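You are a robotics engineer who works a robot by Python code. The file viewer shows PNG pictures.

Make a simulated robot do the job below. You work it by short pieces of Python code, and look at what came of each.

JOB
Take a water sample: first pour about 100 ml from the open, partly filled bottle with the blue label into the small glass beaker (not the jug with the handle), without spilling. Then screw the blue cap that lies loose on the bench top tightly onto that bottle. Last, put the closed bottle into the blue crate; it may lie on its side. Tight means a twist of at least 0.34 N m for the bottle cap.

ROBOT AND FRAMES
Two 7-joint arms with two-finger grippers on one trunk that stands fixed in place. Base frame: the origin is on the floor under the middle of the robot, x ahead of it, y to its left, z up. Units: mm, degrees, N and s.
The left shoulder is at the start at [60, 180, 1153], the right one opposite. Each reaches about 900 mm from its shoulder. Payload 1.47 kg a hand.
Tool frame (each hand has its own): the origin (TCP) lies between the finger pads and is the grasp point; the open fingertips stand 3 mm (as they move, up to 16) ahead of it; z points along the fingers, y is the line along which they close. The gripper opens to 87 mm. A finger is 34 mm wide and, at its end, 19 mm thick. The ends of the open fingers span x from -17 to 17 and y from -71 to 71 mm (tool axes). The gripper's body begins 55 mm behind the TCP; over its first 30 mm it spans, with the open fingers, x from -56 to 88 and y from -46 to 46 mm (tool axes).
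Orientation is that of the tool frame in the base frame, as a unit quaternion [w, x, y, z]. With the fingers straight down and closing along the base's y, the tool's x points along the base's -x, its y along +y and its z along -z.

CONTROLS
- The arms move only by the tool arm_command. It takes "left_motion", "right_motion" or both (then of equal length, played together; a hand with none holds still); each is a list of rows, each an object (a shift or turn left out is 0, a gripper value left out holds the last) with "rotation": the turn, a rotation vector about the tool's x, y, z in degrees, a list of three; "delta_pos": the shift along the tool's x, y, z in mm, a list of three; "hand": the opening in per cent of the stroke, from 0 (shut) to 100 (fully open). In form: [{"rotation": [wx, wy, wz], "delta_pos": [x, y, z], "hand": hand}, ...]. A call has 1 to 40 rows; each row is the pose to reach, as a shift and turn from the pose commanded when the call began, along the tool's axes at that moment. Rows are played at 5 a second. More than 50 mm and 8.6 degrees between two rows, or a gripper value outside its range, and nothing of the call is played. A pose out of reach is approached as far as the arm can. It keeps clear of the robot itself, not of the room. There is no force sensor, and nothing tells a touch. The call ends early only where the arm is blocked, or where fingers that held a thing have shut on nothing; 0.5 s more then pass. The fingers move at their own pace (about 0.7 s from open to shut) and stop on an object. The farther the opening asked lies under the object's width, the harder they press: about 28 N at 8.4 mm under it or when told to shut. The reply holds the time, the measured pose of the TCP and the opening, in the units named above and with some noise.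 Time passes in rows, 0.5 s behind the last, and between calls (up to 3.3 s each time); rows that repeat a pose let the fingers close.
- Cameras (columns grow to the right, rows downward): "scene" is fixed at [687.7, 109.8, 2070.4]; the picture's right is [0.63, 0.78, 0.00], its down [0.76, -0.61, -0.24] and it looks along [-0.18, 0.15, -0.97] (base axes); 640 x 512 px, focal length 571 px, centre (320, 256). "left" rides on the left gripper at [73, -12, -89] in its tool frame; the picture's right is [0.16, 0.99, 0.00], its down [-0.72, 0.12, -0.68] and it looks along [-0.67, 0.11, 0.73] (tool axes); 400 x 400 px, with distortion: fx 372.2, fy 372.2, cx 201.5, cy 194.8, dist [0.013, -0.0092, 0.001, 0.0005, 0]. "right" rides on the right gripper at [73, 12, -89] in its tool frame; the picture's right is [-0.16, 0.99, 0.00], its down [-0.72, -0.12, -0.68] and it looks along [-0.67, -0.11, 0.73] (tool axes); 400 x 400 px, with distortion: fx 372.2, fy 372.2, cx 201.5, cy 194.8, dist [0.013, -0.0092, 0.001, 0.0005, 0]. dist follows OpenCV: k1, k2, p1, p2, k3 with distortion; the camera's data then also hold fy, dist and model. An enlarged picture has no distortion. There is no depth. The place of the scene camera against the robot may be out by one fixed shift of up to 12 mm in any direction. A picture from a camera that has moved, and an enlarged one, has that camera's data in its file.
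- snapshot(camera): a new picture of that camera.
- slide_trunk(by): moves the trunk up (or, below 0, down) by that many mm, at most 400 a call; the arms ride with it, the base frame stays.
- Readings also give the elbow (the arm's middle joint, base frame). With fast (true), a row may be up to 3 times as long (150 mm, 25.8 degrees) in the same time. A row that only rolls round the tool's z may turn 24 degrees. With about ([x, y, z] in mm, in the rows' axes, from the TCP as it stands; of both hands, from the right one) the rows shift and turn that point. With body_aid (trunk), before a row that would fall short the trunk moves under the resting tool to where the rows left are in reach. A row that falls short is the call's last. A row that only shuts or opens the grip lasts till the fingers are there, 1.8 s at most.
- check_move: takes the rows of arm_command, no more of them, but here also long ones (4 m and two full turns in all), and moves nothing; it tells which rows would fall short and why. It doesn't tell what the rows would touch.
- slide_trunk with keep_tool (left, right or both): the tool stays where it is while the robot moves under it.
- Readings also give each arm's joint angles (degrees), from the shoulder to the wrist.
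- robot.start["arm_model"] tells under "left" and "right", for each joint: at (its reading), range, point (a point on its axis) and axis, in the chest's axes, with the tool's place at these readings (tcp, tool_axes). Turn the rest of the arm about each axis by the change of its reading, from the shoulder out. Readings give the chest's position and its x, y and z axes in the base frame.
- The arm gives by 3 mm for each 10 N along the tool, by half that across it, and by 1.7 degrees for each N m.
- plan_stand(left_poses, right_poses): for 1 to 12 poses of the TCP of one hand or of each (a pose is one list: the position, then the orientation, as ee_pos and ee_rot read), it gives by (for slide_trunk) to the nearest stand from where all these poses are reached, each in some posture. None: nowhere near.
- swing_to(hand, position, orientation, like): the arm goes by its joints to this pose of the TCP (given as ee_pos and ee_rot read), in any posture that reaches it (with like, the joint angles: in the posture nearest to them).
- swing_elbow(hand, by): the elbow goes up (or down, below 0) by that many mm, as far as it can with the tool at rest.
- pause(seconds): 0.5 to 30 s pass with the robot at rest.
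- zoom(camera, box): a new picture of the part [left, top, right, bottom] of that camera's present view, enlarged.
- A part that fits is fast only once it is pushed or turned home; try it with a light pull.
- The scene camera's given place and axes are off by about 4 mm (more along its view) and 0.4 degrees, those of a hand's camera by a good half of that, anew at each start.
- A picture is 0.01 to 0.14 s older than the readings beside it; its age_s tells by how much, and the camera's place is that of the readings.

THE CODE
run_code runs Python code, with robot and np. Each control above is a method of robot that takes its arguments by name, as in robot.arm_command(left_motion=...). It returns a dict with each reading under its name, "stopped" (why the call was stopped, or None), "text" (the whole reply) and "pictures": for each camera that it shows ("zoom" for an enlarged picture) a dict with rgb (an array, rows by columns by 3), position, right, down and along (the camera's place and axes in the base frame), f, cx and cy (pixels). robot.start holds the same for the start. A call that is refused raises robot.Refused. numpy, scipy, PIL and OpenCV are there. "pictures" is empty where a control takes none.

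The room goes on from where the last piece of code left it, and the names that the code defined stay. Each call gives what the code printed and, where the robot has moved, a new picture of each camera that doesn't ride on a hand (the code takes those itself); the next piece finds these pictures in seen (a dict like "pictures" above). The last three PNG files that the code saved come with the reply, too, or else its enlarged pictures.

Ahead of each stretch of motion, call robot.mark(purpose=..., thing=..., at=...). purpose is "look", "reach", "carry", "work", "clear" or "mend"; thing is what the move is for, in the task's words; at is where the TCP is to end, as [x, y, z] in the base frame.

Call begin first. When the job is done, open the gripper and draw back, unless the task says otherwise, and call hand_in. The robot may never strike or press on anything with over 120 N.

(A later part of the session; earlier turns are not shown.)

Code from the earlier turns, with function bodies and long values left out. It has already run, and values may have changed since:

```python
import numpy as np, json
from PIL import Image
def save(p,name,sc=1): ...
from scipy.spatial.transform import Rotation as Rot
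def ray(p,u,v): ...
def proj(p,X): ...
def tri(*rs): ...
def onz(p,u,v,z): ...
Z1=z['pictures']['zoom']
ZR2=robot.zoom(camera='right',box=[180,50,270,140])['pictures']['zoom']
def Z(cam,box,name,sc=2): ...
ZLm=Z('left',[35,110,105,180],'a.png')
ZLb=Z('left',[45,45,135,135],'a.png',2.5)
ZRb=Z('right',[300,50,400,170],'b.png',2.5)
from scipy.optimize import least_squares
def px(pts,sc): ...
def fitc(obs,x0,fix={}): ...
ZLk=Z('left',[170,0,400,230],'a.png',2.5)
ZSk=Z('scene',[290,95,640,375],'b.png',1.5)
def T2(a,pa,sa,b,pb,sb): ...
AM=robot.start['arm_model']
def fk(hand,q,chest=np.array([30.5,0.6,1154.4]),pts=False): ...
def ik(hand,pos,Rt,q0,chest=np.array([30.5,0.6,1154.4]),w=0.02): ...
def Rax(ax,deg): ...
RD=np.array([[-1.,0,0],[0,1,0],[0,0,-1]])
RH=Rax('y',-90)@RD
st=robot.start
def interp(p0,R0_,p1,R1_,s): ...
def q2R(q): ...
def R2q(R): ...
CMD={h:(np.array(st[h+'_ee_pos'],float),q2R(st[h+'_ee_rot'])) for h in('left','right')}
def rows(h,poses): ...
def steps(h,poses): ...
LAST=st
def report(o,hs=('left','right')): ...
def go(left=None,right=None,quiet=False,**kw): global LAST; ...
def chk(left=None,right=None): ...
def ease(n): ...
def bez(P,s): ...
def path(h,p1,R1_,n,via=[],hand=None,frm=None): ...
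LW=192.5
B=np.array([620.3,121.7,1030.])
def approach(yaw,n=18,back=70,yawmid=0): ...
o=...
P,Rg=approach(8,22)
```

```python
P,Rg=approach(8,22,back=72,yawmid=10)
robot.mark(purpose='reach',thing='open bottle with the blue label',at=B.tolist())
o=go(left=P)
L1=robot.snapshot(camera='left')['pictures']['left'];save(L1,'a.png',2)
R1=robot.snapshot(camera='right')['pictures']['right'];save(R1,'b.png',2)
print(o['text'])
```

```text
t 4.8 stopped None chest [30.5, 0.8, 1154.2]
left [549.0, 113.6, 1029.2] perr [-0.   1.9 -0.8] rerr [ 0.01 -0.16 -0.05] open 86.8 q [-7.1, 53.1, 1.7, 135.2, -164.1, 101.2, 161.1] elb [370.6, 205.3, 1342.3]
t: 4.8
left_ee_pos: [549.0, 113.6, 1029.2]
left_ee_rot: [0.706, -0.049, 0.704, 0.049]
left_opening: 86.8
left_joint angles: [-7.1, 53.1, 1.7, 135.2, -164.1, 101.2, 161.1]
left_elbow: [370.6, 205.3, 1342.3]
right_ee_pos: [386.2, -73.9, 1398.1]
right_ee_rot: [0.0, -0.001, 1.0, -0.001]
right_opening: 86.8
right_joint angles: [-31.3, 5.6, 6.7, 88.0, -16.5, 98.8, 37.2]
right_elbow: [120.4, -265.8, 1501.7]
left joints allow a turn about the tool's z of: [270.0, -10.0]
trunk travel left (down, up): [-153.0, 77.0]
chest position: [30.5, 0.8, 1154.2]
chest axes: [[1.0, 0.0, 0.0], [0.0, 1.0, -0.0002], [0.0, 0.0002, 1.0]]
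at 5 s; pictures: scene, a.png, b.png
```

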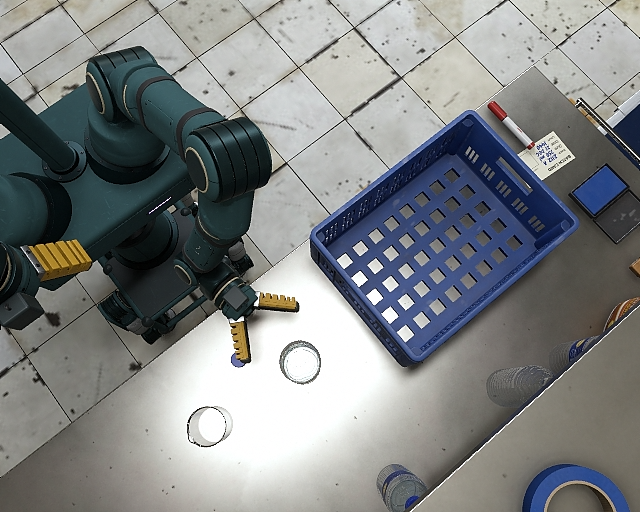

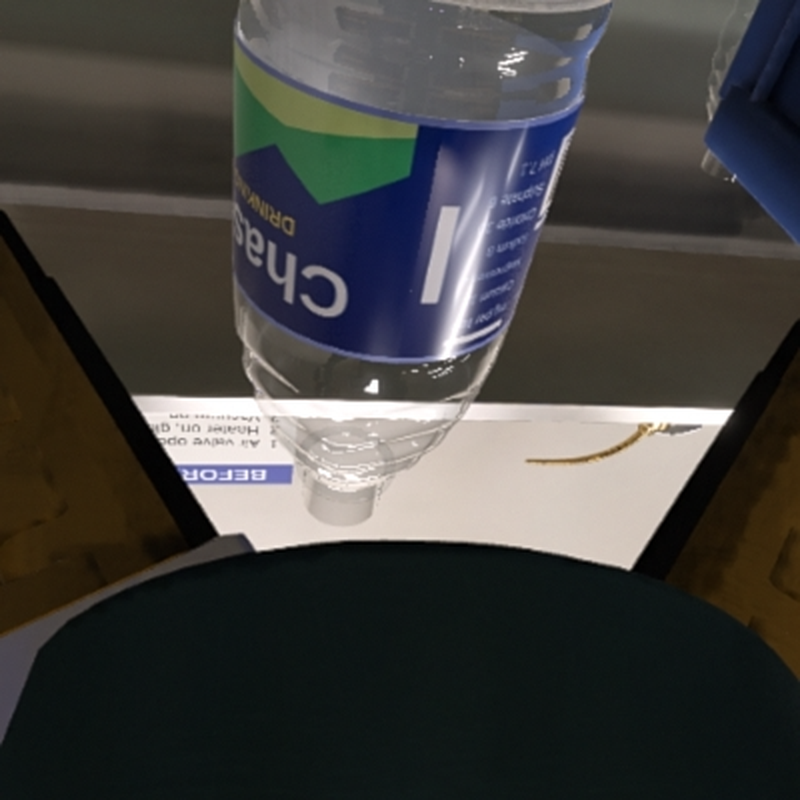

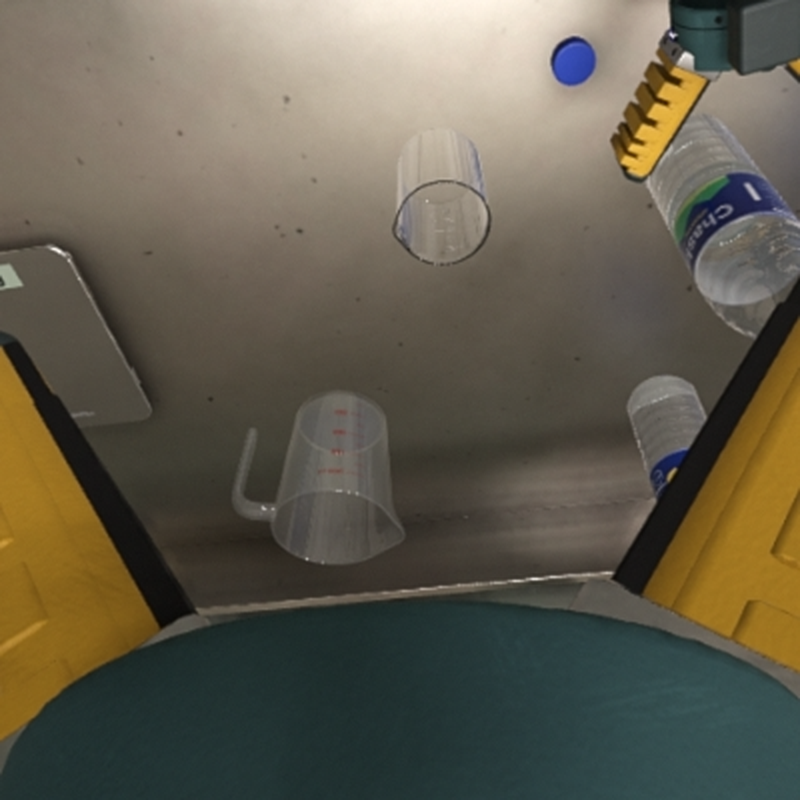

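```python
ZSg=Z('scene',[200,270,340,390],'a.png',1.5)
ZRg=Z('right',[295,0,400,105],'b.png',2)
ZL1=Z('left',[110,150,250,290],'c.png',2.5)
print({a:b for a,b in ZSg.items() if a!='rgb'})
```

```text
{'position': array([ 687.7,  109.8, 2070.4]), 'right': array([0.6284, 0.7779, 0.    ]), 'down': array([ 0.7561, -0.6107, -0.2353]), 'along': array([-0.1831,  0.1479, -0.9719]), 'f': 2437.5, 'cx': 533.3, 'cy': -59.7, 'age_s': 0.11}
at 5 s; pictures: a.png, b.png, c.png
```

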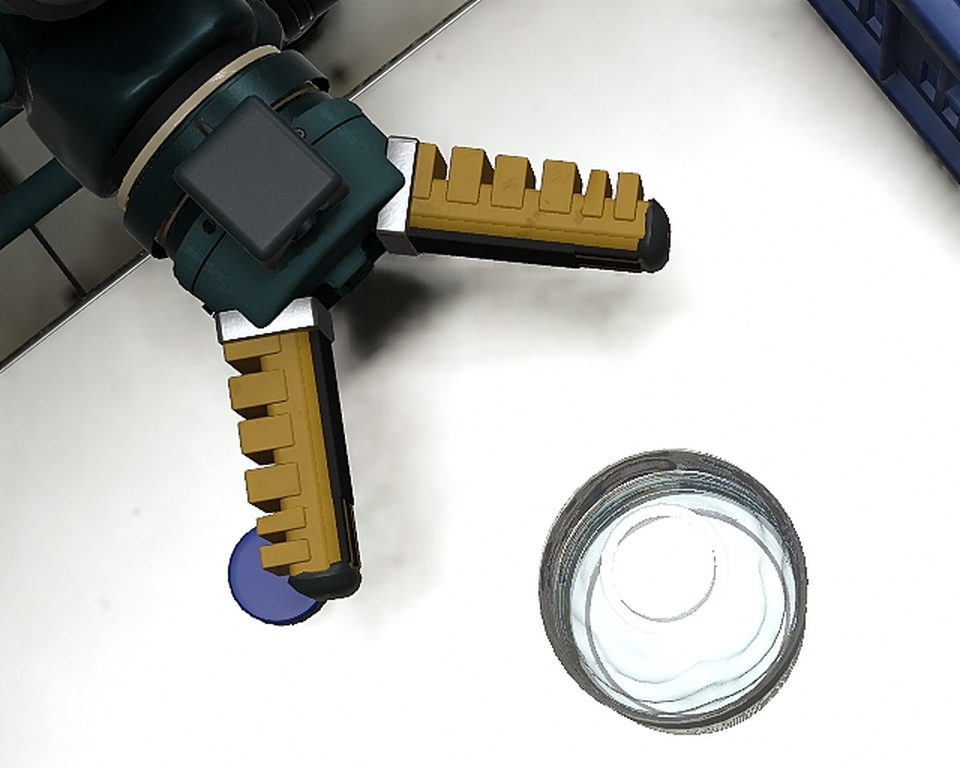

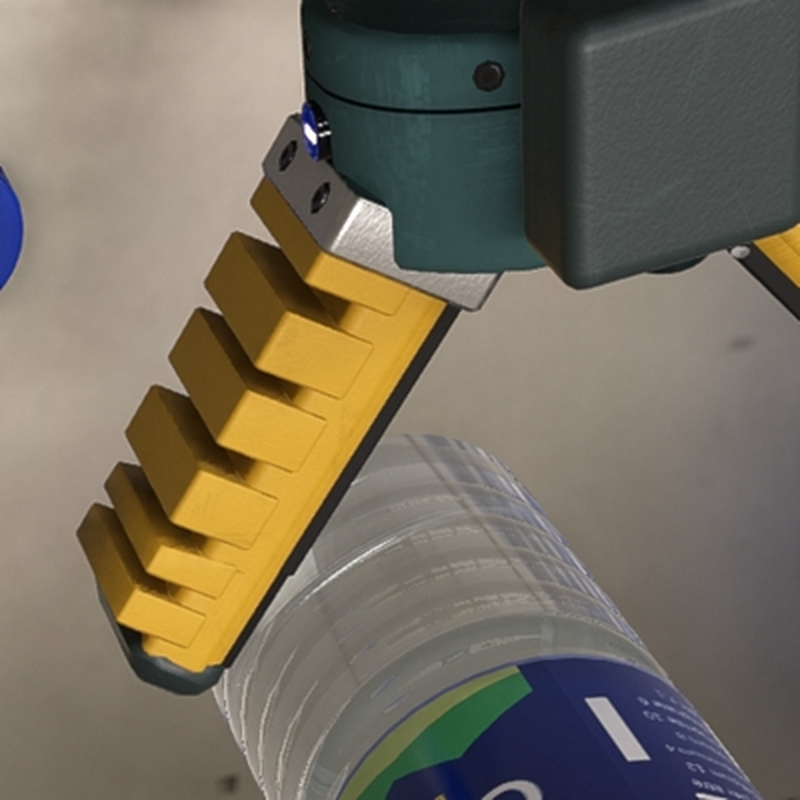

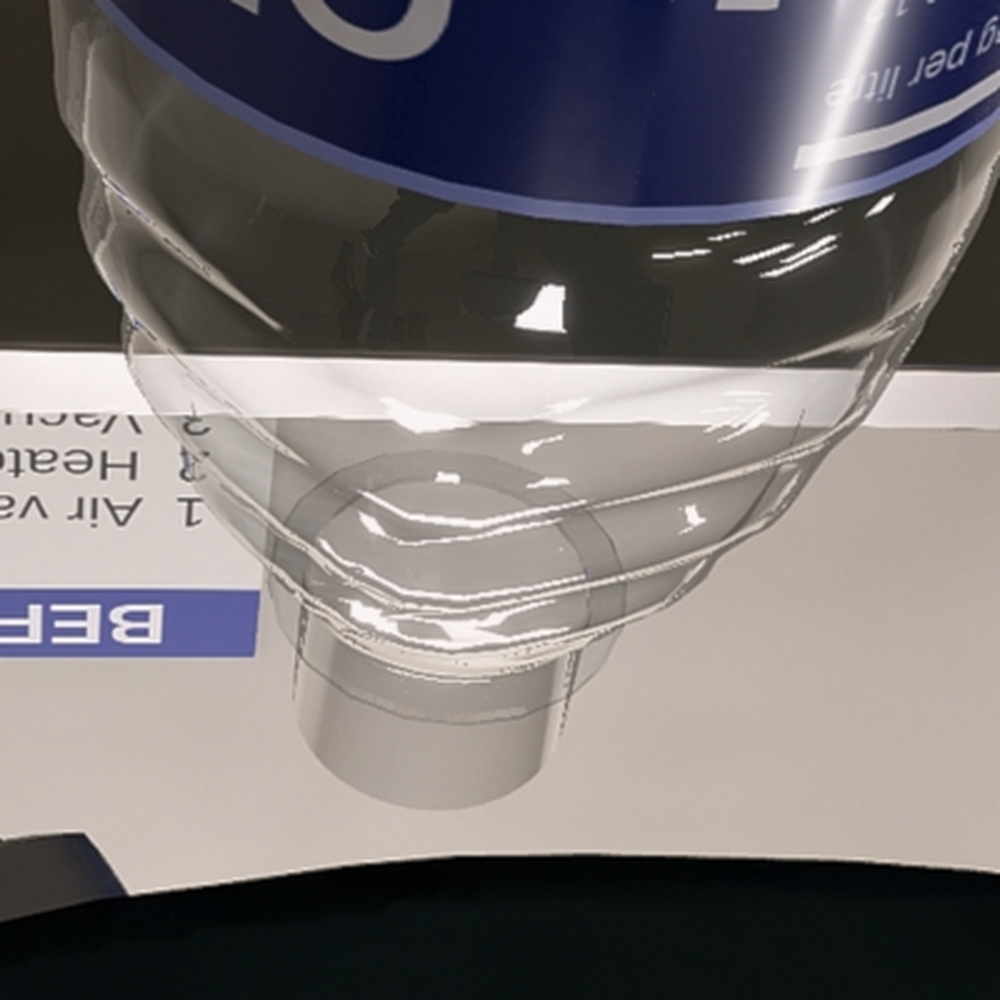

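```python
pl=np.array(o['left_ee_pos']);Rl=q2R(o['left_ee_rot'])
def tl(p,uv,sc,z_): return (Rl.T@(onz(p,*px([uv],sc)[0],z_)-pl)).round(1)
for n_,uv,z_ in (('f1 base',(409,228),1046),('f1 end',(638,250),1046),('f1 tip',(668,240),1030),('f1 low base',(418,253),1013),('f1 low end',(640,271),1013),('f2 base',(309,333),1046),('f2 end',(339,560),1046),('f2 tip',(335,598),1030),('f2 low base',(331,343),1013),('f2 low end',(360,570),1013),('palm',(352,280),1030),('bottle',(662,564),1150)):
    print(n_,tl(ZSg,uv,1.5,z_))
for n_,uv,z_ in (('f2 base',(460,312),1045),('f2 step',(293,575),1045),('f2 end',(228,668),1045),('tip',(190,694),1035)):
    print(n_,tl(ZRg,uv,2,z_))
print('label top',fitc([(ZLb,px([(160,668),(230,622),(340,598),(450,613),(550,665),(640,755),(690,860)],2.5)),(ZLm,px([(230,80),(255,190),(330,285),(450,358),(600,383),(720,360)],2)),(ZL1,px([(85,15),(150,82),(300,165),(450,210),(600,226),(750,218),(900,180),(980,135)],2.5))],[623,118,1070,35]))
print('mouth',fitc([(ZLm,px([(203,570),(225,630),(280,672),(355,688),(420,672),(443,630),(310,500),(380,525)],2)),(ZL1,px([(298,720),(320,768),(370,800),(430,810),(490,800),(538,768)],2.5))],[623,118,1149,14]))
print('flange',fitc([(ZLm,px([(222,455),(260,402),(350,380),(440,402),(505,470),(519,530)],2)),(ZL1,px([(265,570),(320,482),(440,450),(560,482),(625,590),(595,675),(470,722),(340,692)],2.5))],[623,118,1135,16]))
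```

```text
f1 base [-16.9  15.4 -50.3]
f1 end [-16.8  55.    1.2]
f1 tip [-0.8 64.2  3.3]
f1 low base [ 16.1  13.2 -49.4]
f1 low end [16.2 53.5  1.4]
f2 base [-16.9 -25.  -49.9]
f2 end [-16.8 -63.8   0.5]
f2 tip [ -0.8 -72.6   4.9]
f2 low base [ 16.1 -22.7 -49.4]
f2 low end [ 16.2 -63.    2.3]
palm [ -1.   -5.8 -54.7]
bottle [-120.6   -5.5   73.9]
f2 base [-15.9 -18.7 -49. ]
f2 step [-15.8 -45.8 -13. ]
f2 end [-15.8 -57.2   0.6]
tip [ -5.8 -61.9   9.4]
label top (array([ 620.7,  120.6, 1063.2,   36.4]), 0.76)
mouth (array([ 620.3,  120.3, 1154.7,   12.9]), 0.52)
flange (array([ 620.2,  120.5, 1137.4,   16.2]), 0.74)
at 5 s; pictures: none, as the robot has not moved
```

```python
BC=np.array([620.5,121.0,1030.]);Rg=Rax('z',10)@RH
G=BC-13*Rg[:,2]
robot.mark(purpose='reach',thing='open bottle with the blue label',at=G.tolist())
P=path('left',G,Rg,6)
P=[(p,R,h) for (p,R,_),h in zip(P,(100,100,96,92,88,84))]+[(G,Rg,h) for h in (76,68,62,56)]
o=go(left=P)
ZSg2=Z('scene',[200,270,340,390],'a.png',1.5)
ZRg2=Z('right',[290,30,400,170],'b.png',2)
L2=robot.snapshot(camera='left')['pictures']['left'];save(L2,'c.png',2)
```

```text
t 8.0 stopped None chest [30.0, -0.5, 1152.3]
left [608.5, 120.2, 1030.0] perr [0.8 1.5 0. ] rerr [-0.4  -0.04 -0.01] open 55.9 q [-6.6, 53.2, 0.7, 125.2, -163.8, 92.0, 159.5] elb [371.1, 208.6, 1341.9]
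at 8 s; pictures: scene, a.png, b.png, c.png
```

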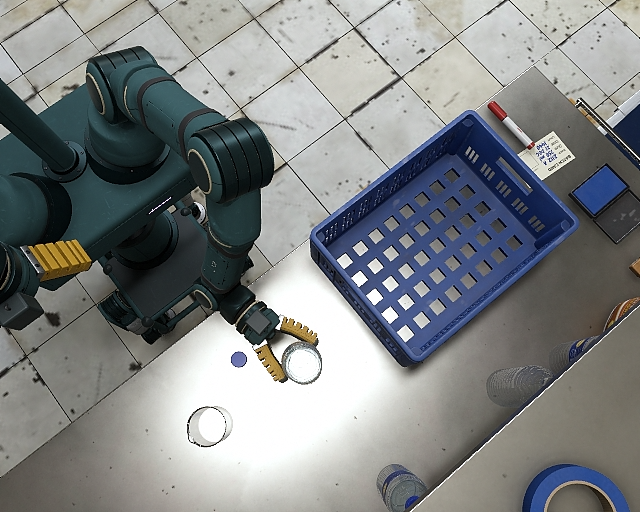

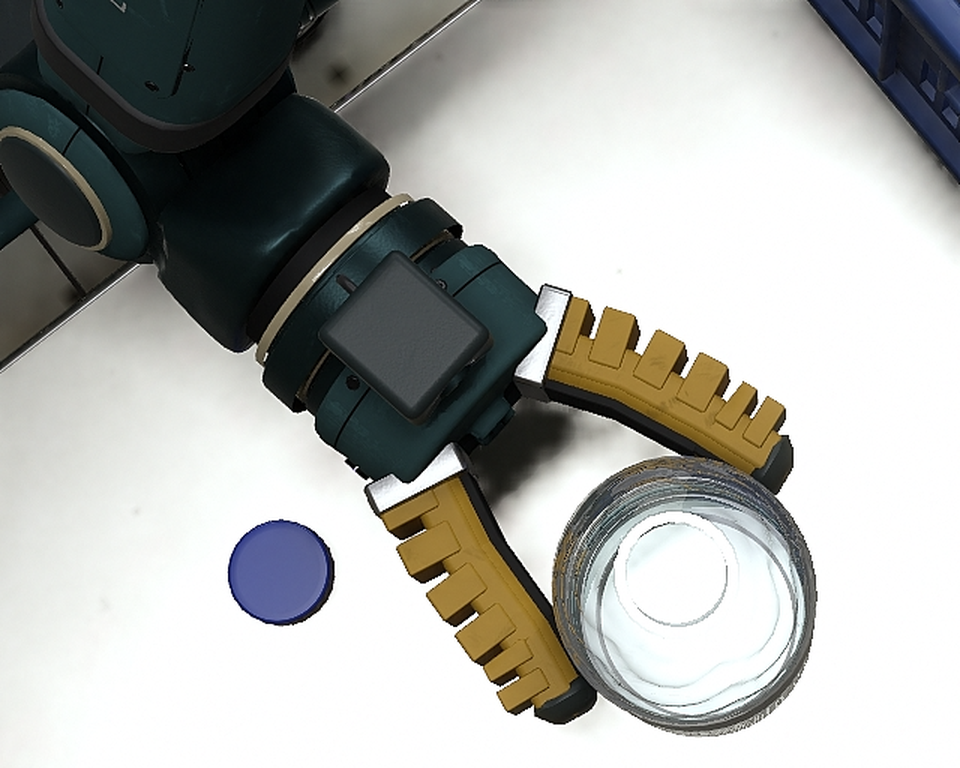

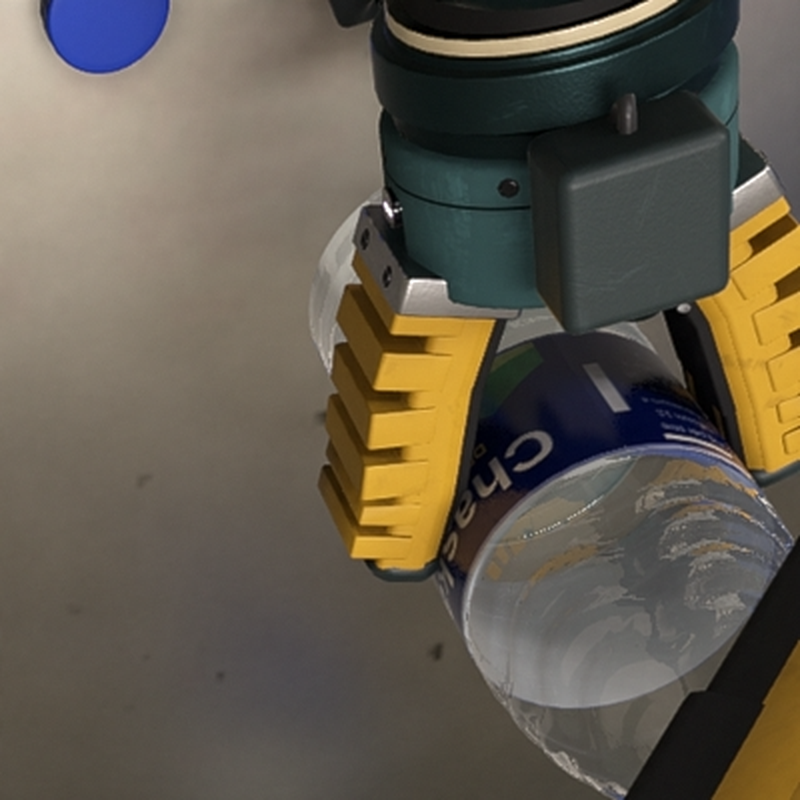

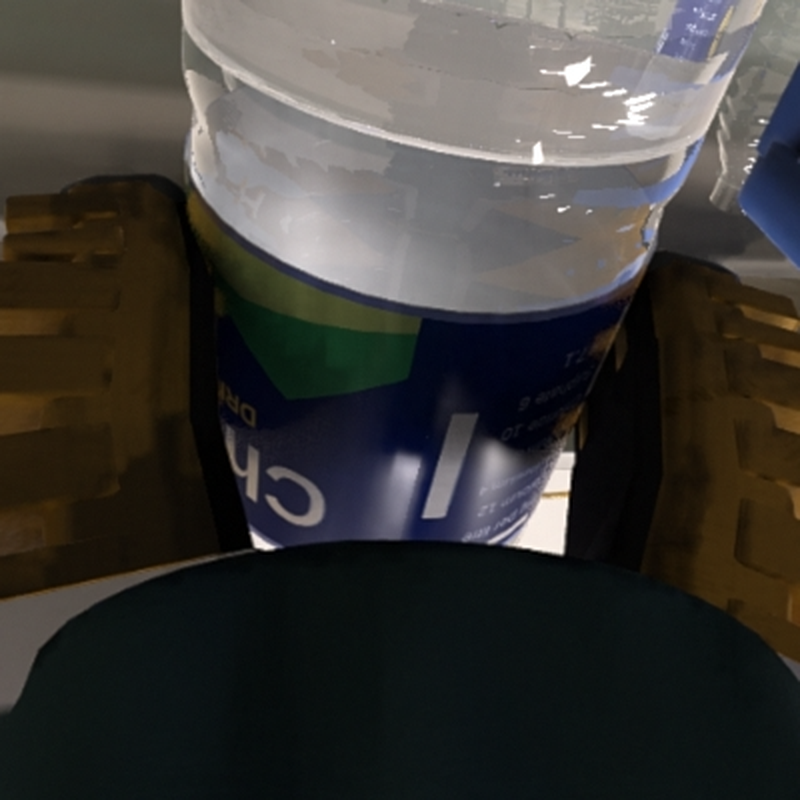

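```python
pl=np.array(o['left_ee_pos']);Rl=q2R(o['left_ee_rot'])
for n_,uv,z_ in (('f1 base',(548,380),1046),('f1 knee',(612,398),1046),('f1 end',(750,474),1046),('f1 tip',(790,470),1030),('f2 base',(460,476),1046),('f2 knee',(488,548),1046),('f2 end',(578,677),1046),('f2 tip',(578,718),1030),('bottle',(675,570),1150)):
    print(n_,tl(ZSg2,uv,1.5,z_))
c,e=fitc([(L2,px([(200,195),(250,243),(330,287),(420,308),(500,313),(580,303),(630,283)],2))],[623,121,1010,36],{'r':36.2});print(c,e,Rl.T@(c[:3]-pl))
c,e=fitc([(ZRg2,px([(462,620),(490,530),(560,472),(660,444),(730,455),(520,693),(600,708),(700,682)],2))],[623,121,1063,36],{'r':36.3,'z':1063.8});print(c,e,Rl.T@(c[:3]-pl))
c,e=fitc([(ZRb,px([(495,680),(540,580),(640,500),(780,464),(880,483),(560,828),(680,853),(800,818),(900,745)],2.5))],[623,121,1063,36],{'r':36.3,'z':1063.8});print('before',c,e)
a=Z('left',[50,60,150,160],'a.png',2);b=Z('left',[270,95,370,195],'b.png',2)
for p_,n_ in((a,'a.png'),(b,'b.png')):
    Image.fromarray((255*(p_['rgb']/255.)**0.45).astype('uint8')).resize((800,800),Image.LANCZOS).save(n_)
```

```text
f1 base [-16.1  14.8 -51.3]
f1 knee [-16.1  22.8 -34.4]
f1 end [-16.2  32.3   8.5]
f1 tip [-0.3 41.6 15.2]
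f2 base [-15.8 -21.  -51.9]
f2 knee [-15.8 -30.6 -32.7]
f2 end [-15.7 -40.2   9.4]
f2 tip [  0.3 -48.6  15.8]
bottle [-120.    -4.1   16.9]
[ 627.5  122.9 1009.4   36.2] 0.26 [20.59215265 -0.49018731 19.19304472]
[ 623.1  125.4 1063.8   36.3] 1.49 [-33.82681594   2.35136808  15.25967207]
before [ 619.6  121.6 1063.8   36.3] 0.63
at 8 s; pictures: a.png, b.png
```

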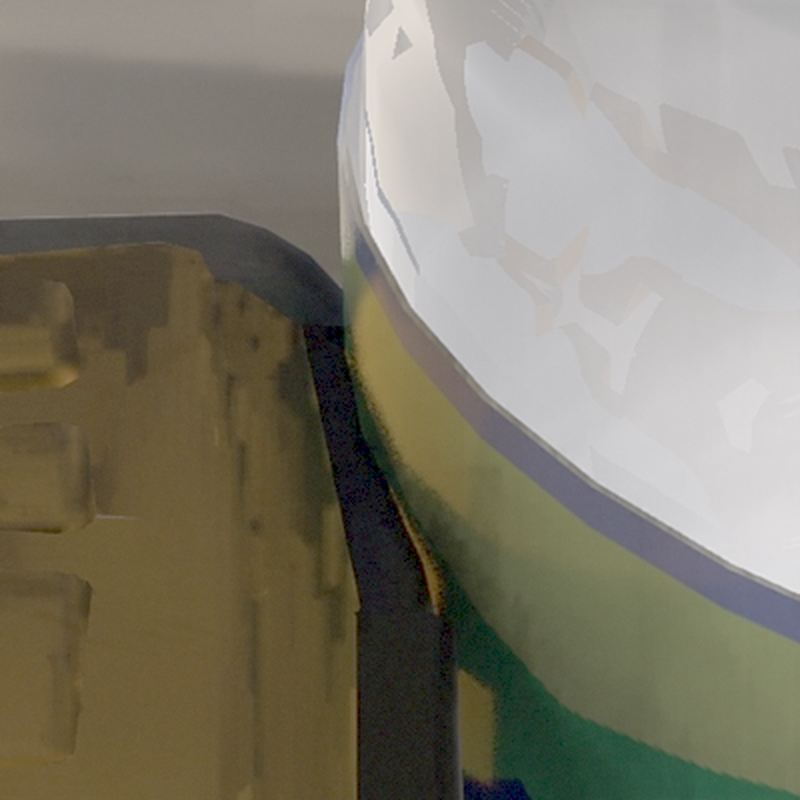

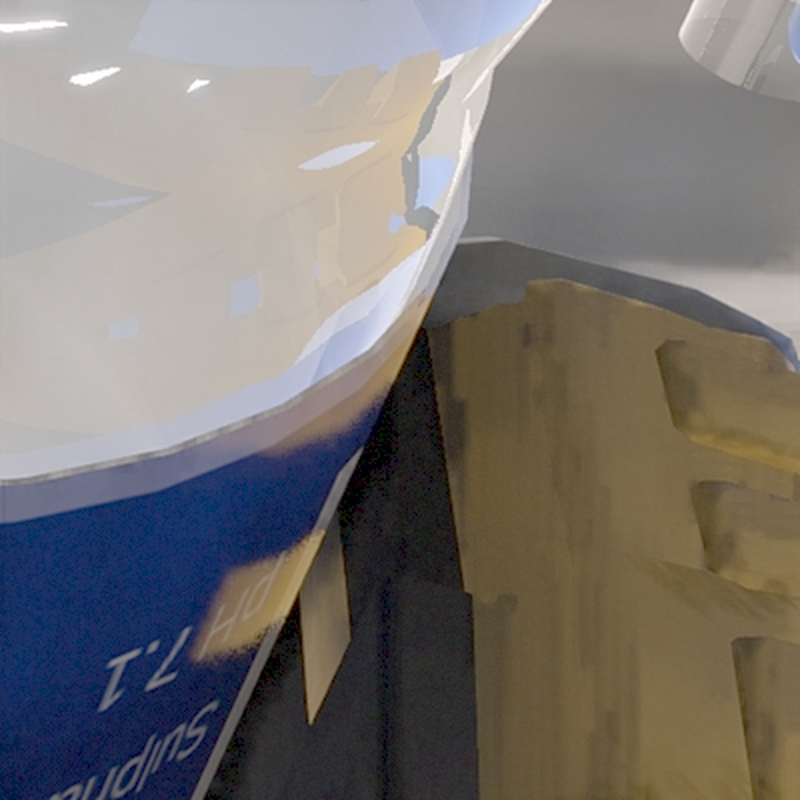

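```python
G2=G+14*Rg[:,2]
robot.mark(purpose='mend',thing='grip on the open bottle with the blue label',at=G2.tolist())
P=[(G,Rg,84),(G+5*Rg[:,2],Rg,84),(G+12*Rg[:,2],Rg,84),(G2,Rg,76),(G2,Rg,68),(G2,Rg,56)]
o=go(left=P)
ZSg3=Z('scene',[200,270,340,390],'a.png',1.5)
ZRg3=Z('right',[290,30,400,170],'b.png',2)
L3=robot.snapshot(camera='left')['pictures']['left'];save(L3,'c.png',2)
```

```text
t 10.2 stopped None chest [30.1, -0.5, 1152.3]
left [620.5, 121.4, 1030.3] perr [-1.   0.2  0.3] rerr [-0.24 -0.1  -0.02] open 64.5 q [-6.2, 53.6, 0.6, 122.7, -164.3, 90.0, 159.1] elb [371.9, 213.2, 1339.4]
at 10 s; pictures: scene, a.png, b.png, c.png
```

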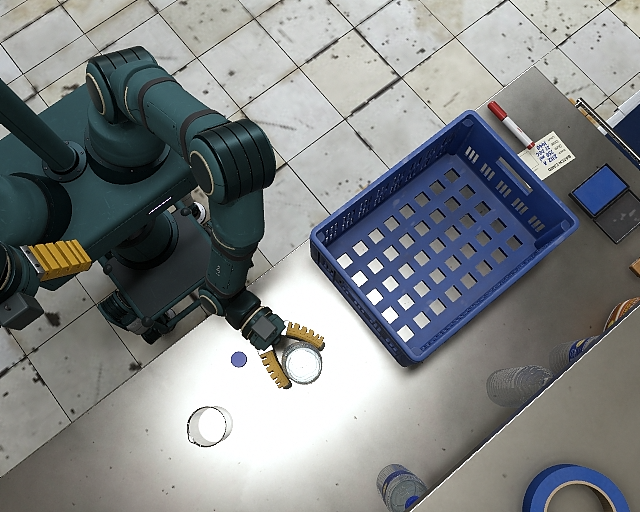

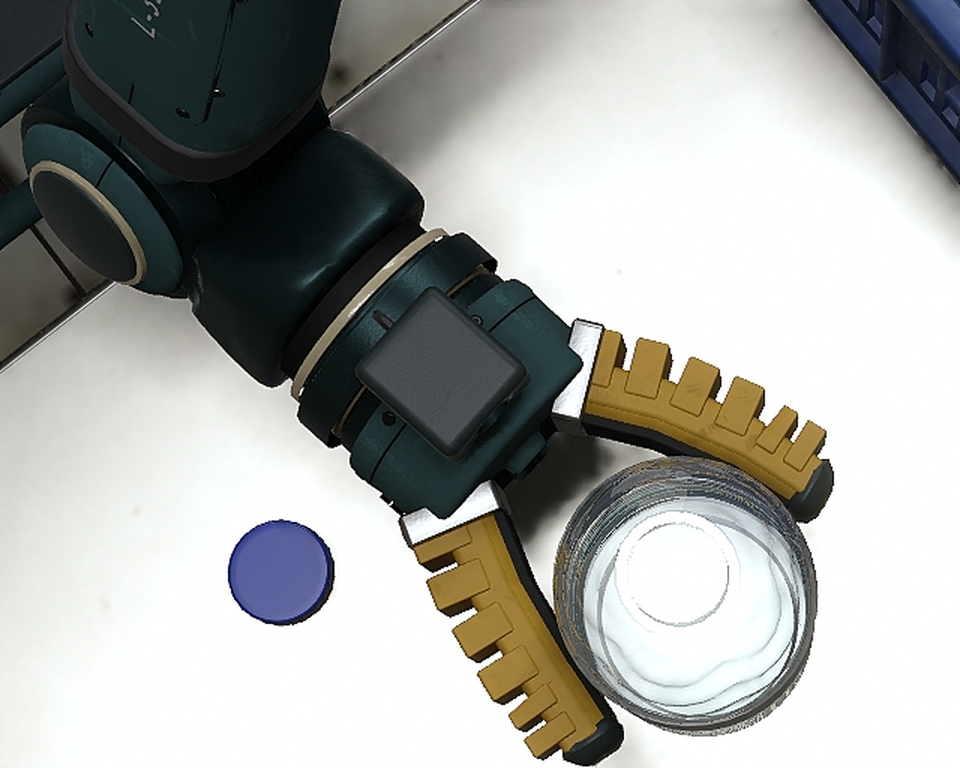

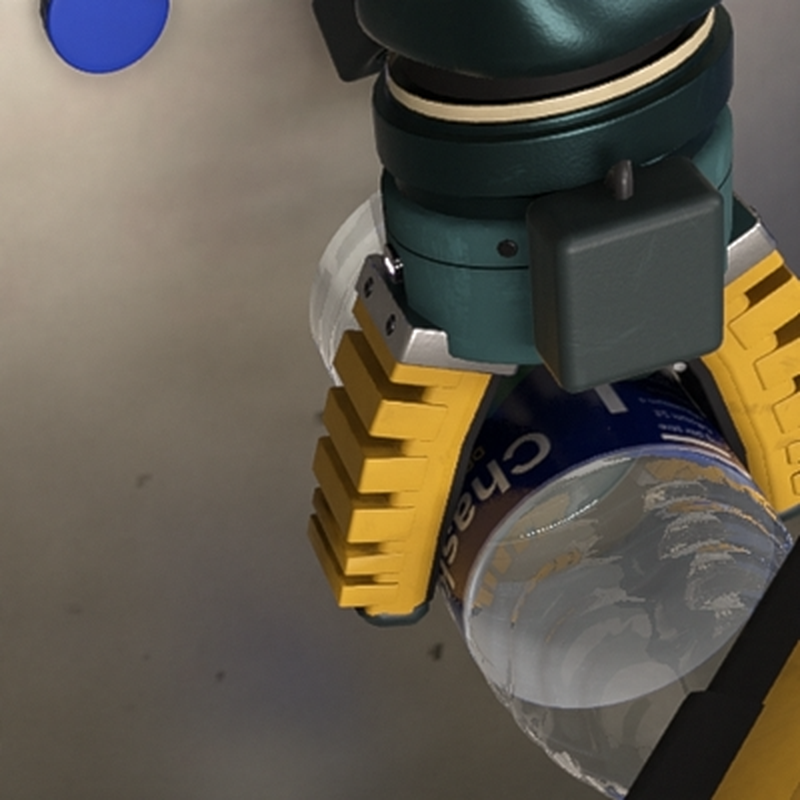

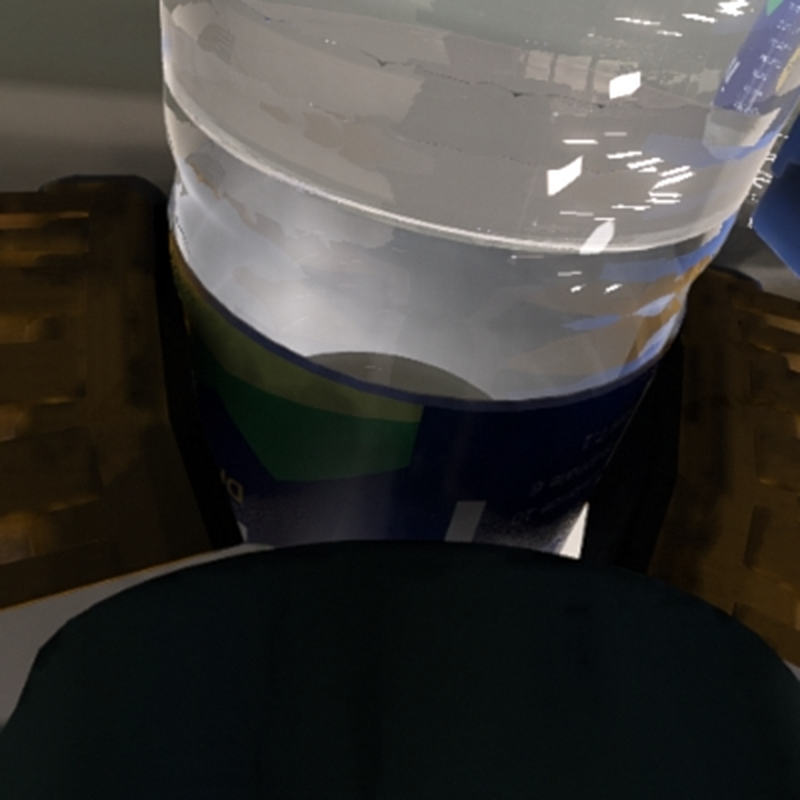

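```python
sil=[(ZL1,px([(55,60),(60,130),(80,200),(90,265),(122,340),(135,385),(185,470),(230,520),(270,570)],2.5)),(ZL1,px([(998,185),(960,270),(910,350),(865,420),(810,475),(780,520),(720,560),(690,598),(620,635)],2.5)),(ZLm,px([(238,0),(205,85),(180,230),(182,310),(197,375),(222,445)],2)),(ZLm,px([(795,330),(745,410),(700,460),(650,505),(580,530),(520,560)],2))]
for z_ in range(1060,1141,8):
    print(z_,[round(float(min(np.linalg.norm(onz(p,u,v,z_)[:2]-[620.3,120.5]) for u,v in pts)),1) for p,pts in sil])
rimR=[(188,180),(250,196),(283,235),(289,280),(265,330),(195,363),(140,355),(95,235),(130,196)]
for z_ in (990,995,1000): print('rim R',fitc([(ZR2,rimR)],[602,-82,992,35],{'z':z_}),'S',fitc([(Z1,[(155,317),(195,337),(213,385),(200,430),(135,464),(75,380),(100,335)])],[602,-82,992,35],{'z':z_}))
print('base',fitc([(ZR2,[(86,130),(110,85),(170,60),(230,80),(258,115)])],[602,-82,992,35],{'z':903}))
print('cap S',onz(Z1,260,143.5,912))
pl=np.array(o['left_ee_pos']);Rl=q2R(o['left_ee_rot'])
c,e=fitc([(L3,px([(180,250),(230,310),(310,358),(420,392),(500,400),(580,392),(650,362)],2))],[623,121,1010,36],{'r':36.2});print(c,e,Rl.T@(c[:3]-pl))
c,e=fitc([(L3,px([(172,90),(230,146),(330,197),(450,232),(560,248),(650,246),(730,215)],2))],[623,121,993,36],{'r':35.3});print('water',c,e,Rl.T@(c[:3]-pl))
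ZB0=Z('right',[186,64,256,134],'a.png',2.5)
```

```text
1060 [43.5, 41.2, 35.9, 41.0]
1068 [38.7, 36.8, 35.5, 39.0]
1076 [36.1, 35.1, 34.9, 37.9]
1084 [35.5, 34.4, 34.2, 37.2]
1092 [33.9, 32.7, 32.8, 35.7]
1100 [31.7, 30.4, 30.4, 33.4]
1108 [29.4, 28.0, 27.9, 28.9]
1116 [25.0, 24.3, 24.3, 25.2]
1124 [21.0, 20.7, 20.3, 21.2]
1132 [17.7, 16.8, 16.7, 18.3]
1140 [16.9, 15.3, 15.4, 17.7]
rim R (array([604.1, -78. , 990. ,  35.1]), 0.22) S (array([602.7, -85.7, 990. ,  34.8]), 0.29)
rim R (array([601.2, -77.8, 995. ,  34.7]), 0.22) S (array([603.1, -84.8, 995. ,  34.7]), 0.29)
rim R (array([ 598.2,  -77.7, 1000. ,   34.4]), 0.21) S (array([ 603.5,  -83.9, 1000. ,   34.5]), 0.29)
base (array([599.8, -79.3, 903. ,  33.4]), 0.33)
cap S [532.41323164  26.06954969 912.        ]
[ 626.8  124.4 1010.2   36.2] 0.05 [20.09868868  1.95042621  6.70362224]
water [624.7 123.8 990.   35.3] 0.19 [40.29721558  1.81122064  4.51042081]
at 10 s; pictures: a.png
```

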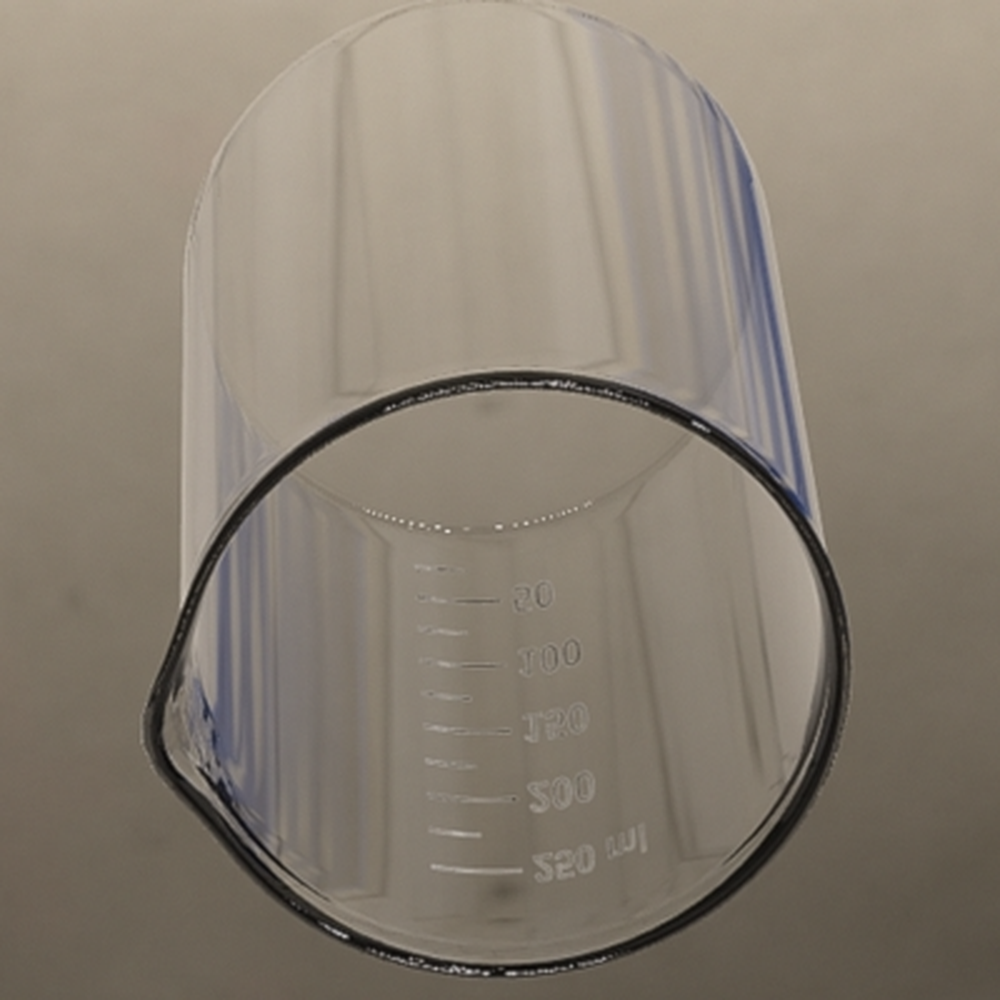

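```python
PH=[0,2,8,175,184,192,200,208,216,224,232,236,254.7];PR=[28,31,35.3,35.6,35,33.5,31.2,28.5,24.6,20.7,16,13,12.9]
hh=np.arange(2,254.7,0.25);rr=np.interp(hh,PH,PR)-0.6
def cap_(t,rl=11.5):
    t=np.radians(t);lev=254.7*np.cos(t)-rl*np.sin(t)
    u=np.clip((lev-hh*np.cos(t))/np.sin(t)/rr,-1,1)
    return (rr**2*(np.pi/2+np.arcsin(u)+u*np.sqrt(1-u*u))).sum()*0.25/1000
print('full',(np.pi*rr**2).sum()*.25/1000,'now',(np.pi*rr[hh<91]**2).sum()*.25/1000)
print([(t,round(cap_(t))) for t in range(76,93)])
LIP=np.array([-124.5,-12.0,5.0])  # tool frame: lowest point of mouth when rolled +
BK=np.array([601.5,-78.3,995.])
def Rp(t,yaw=6): return Rax('z',yaw)@RH@Rax('z',t)
pd=Rax('z',6)@np.array([0,-1.,0])
def pour_pose(t,back=13,up=16):
    R=Rp(t);return BK-back*pd+[0,0,up]-R@LIP,R
def clear(p,R):
    a=np.radians(np.arange(0,360,5));h_=np.arange(0,254.8,1.);r_=np.interp(h_,PH,PR)+.7;r_[(h_>235)&(h_<240)]=16.5
    X=np.stack([np.repeat(130-h_,len(a)),np.outer(r_,np.cos(a)).ravel(),5+np.outer(r_,np.sin(a)).ravel()],1)@R.T+p
    d=np.hypot(np.maximum(np.linalg.norm(X[:,:2]-BK[:2],axis=1)-36,0),np.maximum(X[:,2]-996,0))
    return round(d.min(),1),round(X[:,2].min()-900,1),round(X[:,1].max(),1)
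for t in (78,84,90): print(t,pour_pose(t)[0].round(1),clear(*pour_pose(t)))
p1,R1_=pour_pose(76,15,20)
P=[]
for s in ease(22):
    p=bez([G2,G2+[0,0,40],[606,70,1040],p1+[0,8,8],p1],s)
    a=np.clip((s-0.06)/0.94,0,1)
    P.append((p,Rp(76*a,10-4*s)))
for p in P: print(p[0].round(),clear(*p))
print(steps('left',P));chk(left=P+[pour_pose(t) for t in (84,90,93)]);
```

```text
full 815.4695109685945 now 335.2064211600949
[(76, 679), (77, 663), (78, 643), (79, 620), (80, 592), (81, 561), (82, 527), (83, 491), (84, 455), (85, 417), (86, 380), (87, 342), (88, 304), (89, 267), (90, 231), (91, 196), (92, 162)]
78 [582.2  57.7 996.9] (np.float64(2.9), np.float64(36.3), np.float64(191.3))
84 [ 582.1   58.5 1009.9] (np.float64(5.8), np.float64(61.4), np.float64(191.8))
90 [ 582.2   57.9 1023. ] (np.float64(8.6), np.float64(86.7), np.float64(190.7))
[ 621.  121. 1033.] (np.float64(129.7), np.float64(2.7), np.float64(158.2))
[ 621.  121. 1036.] (np.float64(129.2), np.float64(6.2), np.float64(157.8))
[ 621.  120. 1040.] (np.float64(129.0), np.float64(9.3), np.float64(159.2))
[ 620.  118. 1043.] (np.float64(129.2), np.float64(11.4), np.float64(163.8))
[ 619.  115. 1046.] (np.float64(128.4), np.float64(13.1), np.float64(168.3))
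[ 618.  111. 1047.] (np.float64(126.3), np.float64(14.3), np.float64(172.3))
[ 616.  106. 1048.] (np.float64(122.7), np.float64(14.8), np.float64(175.8))
[ 613.  101. 1046.] (np.float64(117.3), np.float64(14.7), np.float64(178.8))
[ 610.   96. 1044.] (np.float64(110.1), np.float64(14.2), np.float64(181.3))
[ 607.   90. 1040.] (np.float64(101.2), np.float64(13.5), np.float64(183.3))
[ 603.   85. 1035.] (np.float64(90.8), np.float64(12.7), np.float64(185.0))
[ 600.   80. 1030.] (np.float64(79.8), np.float64(12.1), np.float64(187.0))
[ 596.   75. 1024.] (np.float64(68.7), np.float64(12.0), np.float64(188.7))
[ 593.   72. 1019.] (np.float64(58.2), np.float64(12.6), np.float64(190.3))
[ 590.   69. 1014.] (np.float64(48.4), np.float64(14.0), np.float64(191.5))
[ 587.   66. 1009.] (np.float64(39.3), np.float64(15.6), np.float64(192.5))
[ 585.   64. 1005.] (np.float64(31.1), np.float64(17.9), np.float64(193.3))
[ 584.   63. 1002.] (np.float64(24.2), np.float64(20.8), np.float64(193.6))
[ 583.   61. 1000.] (np.float64(18.0), np.float64(24.0), np.float64(193.6))
[582.  60. 998.] (np.float64(12.8), np.float64(27.2), np.float64(193.4))
[582.  60. 997.] (np.float64(8.9), np.float64(30.0), np.float64(193.0))
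[582.  59. 997.] (np.float64(6.2), np.float64(32.1), np.float64(192.6))
(np.float64(8.1), np.float64(5.0))
every row is in reach
at 10 s; pictures: scene
```

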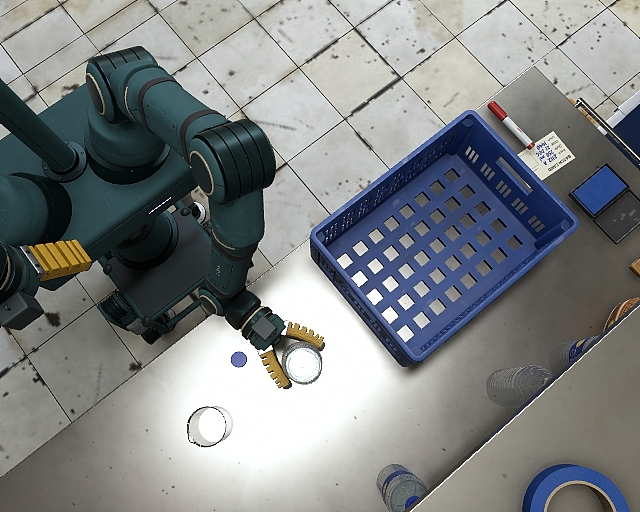

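```python
p1,R1_=pour_pose(79,10,29)
P=[]
for s in ease(24):
    p=bez([G2,G2+[0,0,55],[606,75,1060],p1+[0,6,12],p1],s)
    a=np.clip((s-0.06)/0.94,0,1)
    P.append((p,Rp(79*a,10-4*s)))
print([tuple(map(float,clear(*p)[:2])) for p in P],steps('left',P))
robot.mark(purpose='carry',thing='open bottle to the small glass beaker',at=p1.tolist())
o=go(left=P)
ZS4=Z('scene',[165,340,300,460],'a.png',1.5)
ZR4=Z('right',[186,40,316,170],'b.png',2.5)
L4=robot.snapshot(camera='left')['pictures']['left'];save(L4,'c.png',2)
```

```text
[(129.7, 3.4), (129.3, 7.8), (129.0, 12.4), (129.8, 16.2), (130.2, 19.8), (129.8, 22.9), (128.5, 25.5), (125.8, 27.5), (121.7, 28.9), (115.9, 29.9), (108.7, 30.7), (100.0, 31.1), (90.2, 31.5), (79.9, 32.1), (69.5, 33.2), (59.8, 34.6), (50.5, 36.1), (42.2, 38.2), (34.5, 40.7), (27.7, 43.5), (22.2, 46.4), (17.7, 49.2), (14.1, 51.6), (11.6, 53.4)] (np.float64(7.4), np.float64(4.7))
t 15.5 stopped None chest [30.3, -0.4, 1152.5]
left [582.0, 55.9, 1012.2] perr [-0.5  1.   0.2] rerr [0.03 0.09 0.27] open 64.5 q [-31.6, 61.0, -17.3, 125.6, -151.7, 89.6, 96.9] elb [353.3, 75.0, 1346.3]
at 15 s; pictures: scene, a.png, b.png, c.png
```

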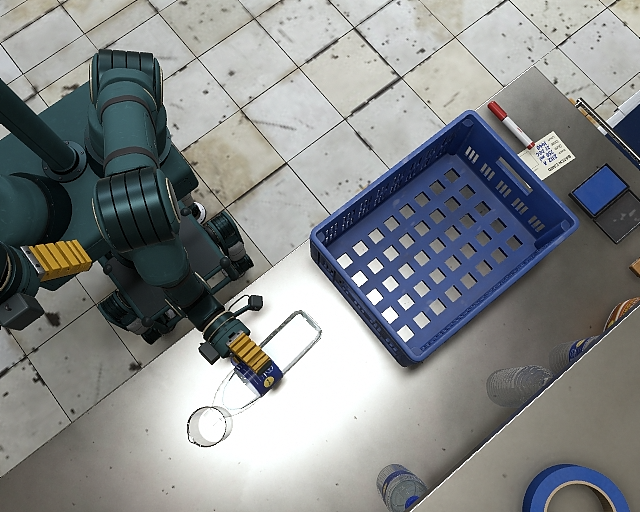

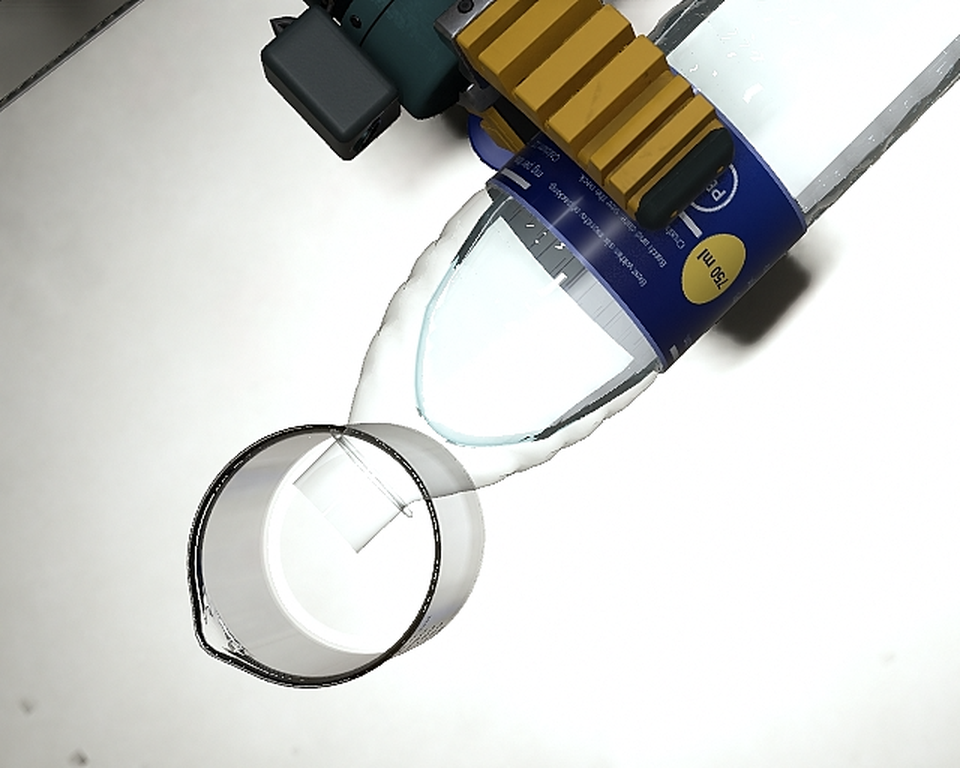

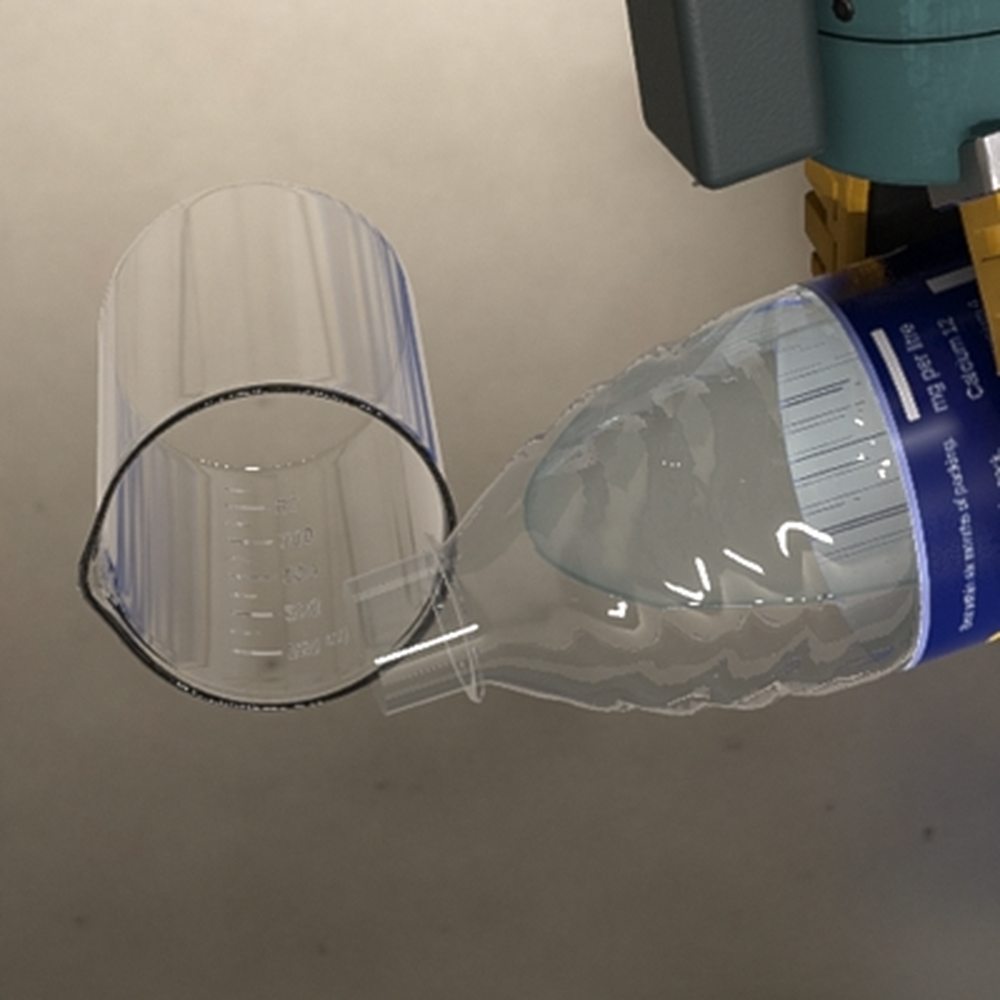

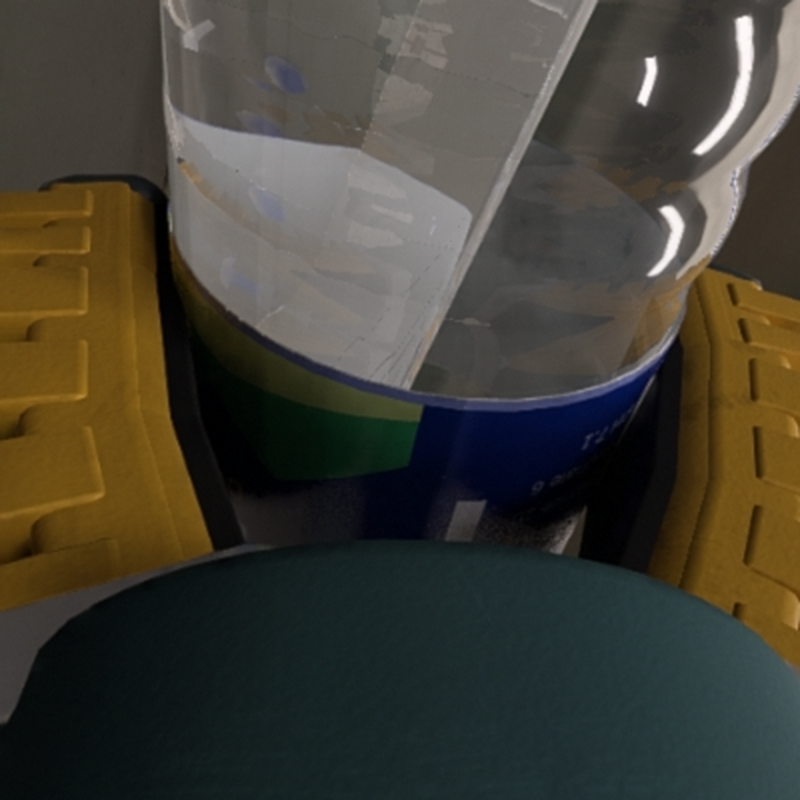

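```python
SOFF=np.array([-1.5,6.3,0])
def rayS(p,uv,sc):
    o_,d=ray(p,*px([uv],sc)[0]);return o_+SOFF,d
def rayH(p,uv,sc): return ray(p,*px([uv],sc)[0])
pl=np.array(o['left_ee_pos']);Rl=q2R(o['left_ee_rot'])
m,e=tri(rayS(ZS4,(326,518),1.5),rayH(ZR4,(365,648),2.5));print(m,e,Rl.T@(m-pl))
w,e=tri(rayS(ZS4,(428,427),1.5),rayH(ZR4,(524,510),2.5));print(w,e,Rl.T@(w-pl))
def vol(t,lev):
    t=np.radians(t);u=np.clip((lev-hh*np.cos(t))/np.sin(t)/rr,-1,1)
    return (rr**2*(np.pi/2+np.arcsin(u)+u*np.sqrt(1-u*u))).sum()*0.25/1000
for h_ in (210,212,214,216,218,220):
    t=np.radians(79);print(h_,vol(79,h_*np.cos(t)-(np.interp(h_,PH,PR)-.6)*np.sin(t)))
for t in (82,85,87,88,90): print(t,clear(*pour_pose(t,9,np.interp(t,[79,87],[29,20]))))
```

```text
[ 599.00433152  -63.30800605 1035.59391511] [0.1, 0.1] [-1.22605361e+02  7.86202257e-02  3.85882917e+00]
[ 594.28611336  -31.30632677 1003.39356565] [0.6, 0.6] [-84.74456301 -25.38640879   2.70824379]
210 300.09697279466036
212 317.8856422162468
214 335.90250348558106
216 354.1148898569033
218 372.4903947401697
220 390.9963425327009
82 (np.float64(10.2), np.float64(62.6), np.float64(187.9))
85 (np.float64(9.2), np.float64(71.9), np.float64(187.7))
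87 (np.float64(8.5), np.float64(78.1), np.float64(187.4))
88 (np.float64(9.0), np.float64(82.4), np.float64(187.2))
90 (np.float64(10.2), np.float64(90.7), np.float64(186.8))
at 15 s; pictures: none, as the robot has not moved
```

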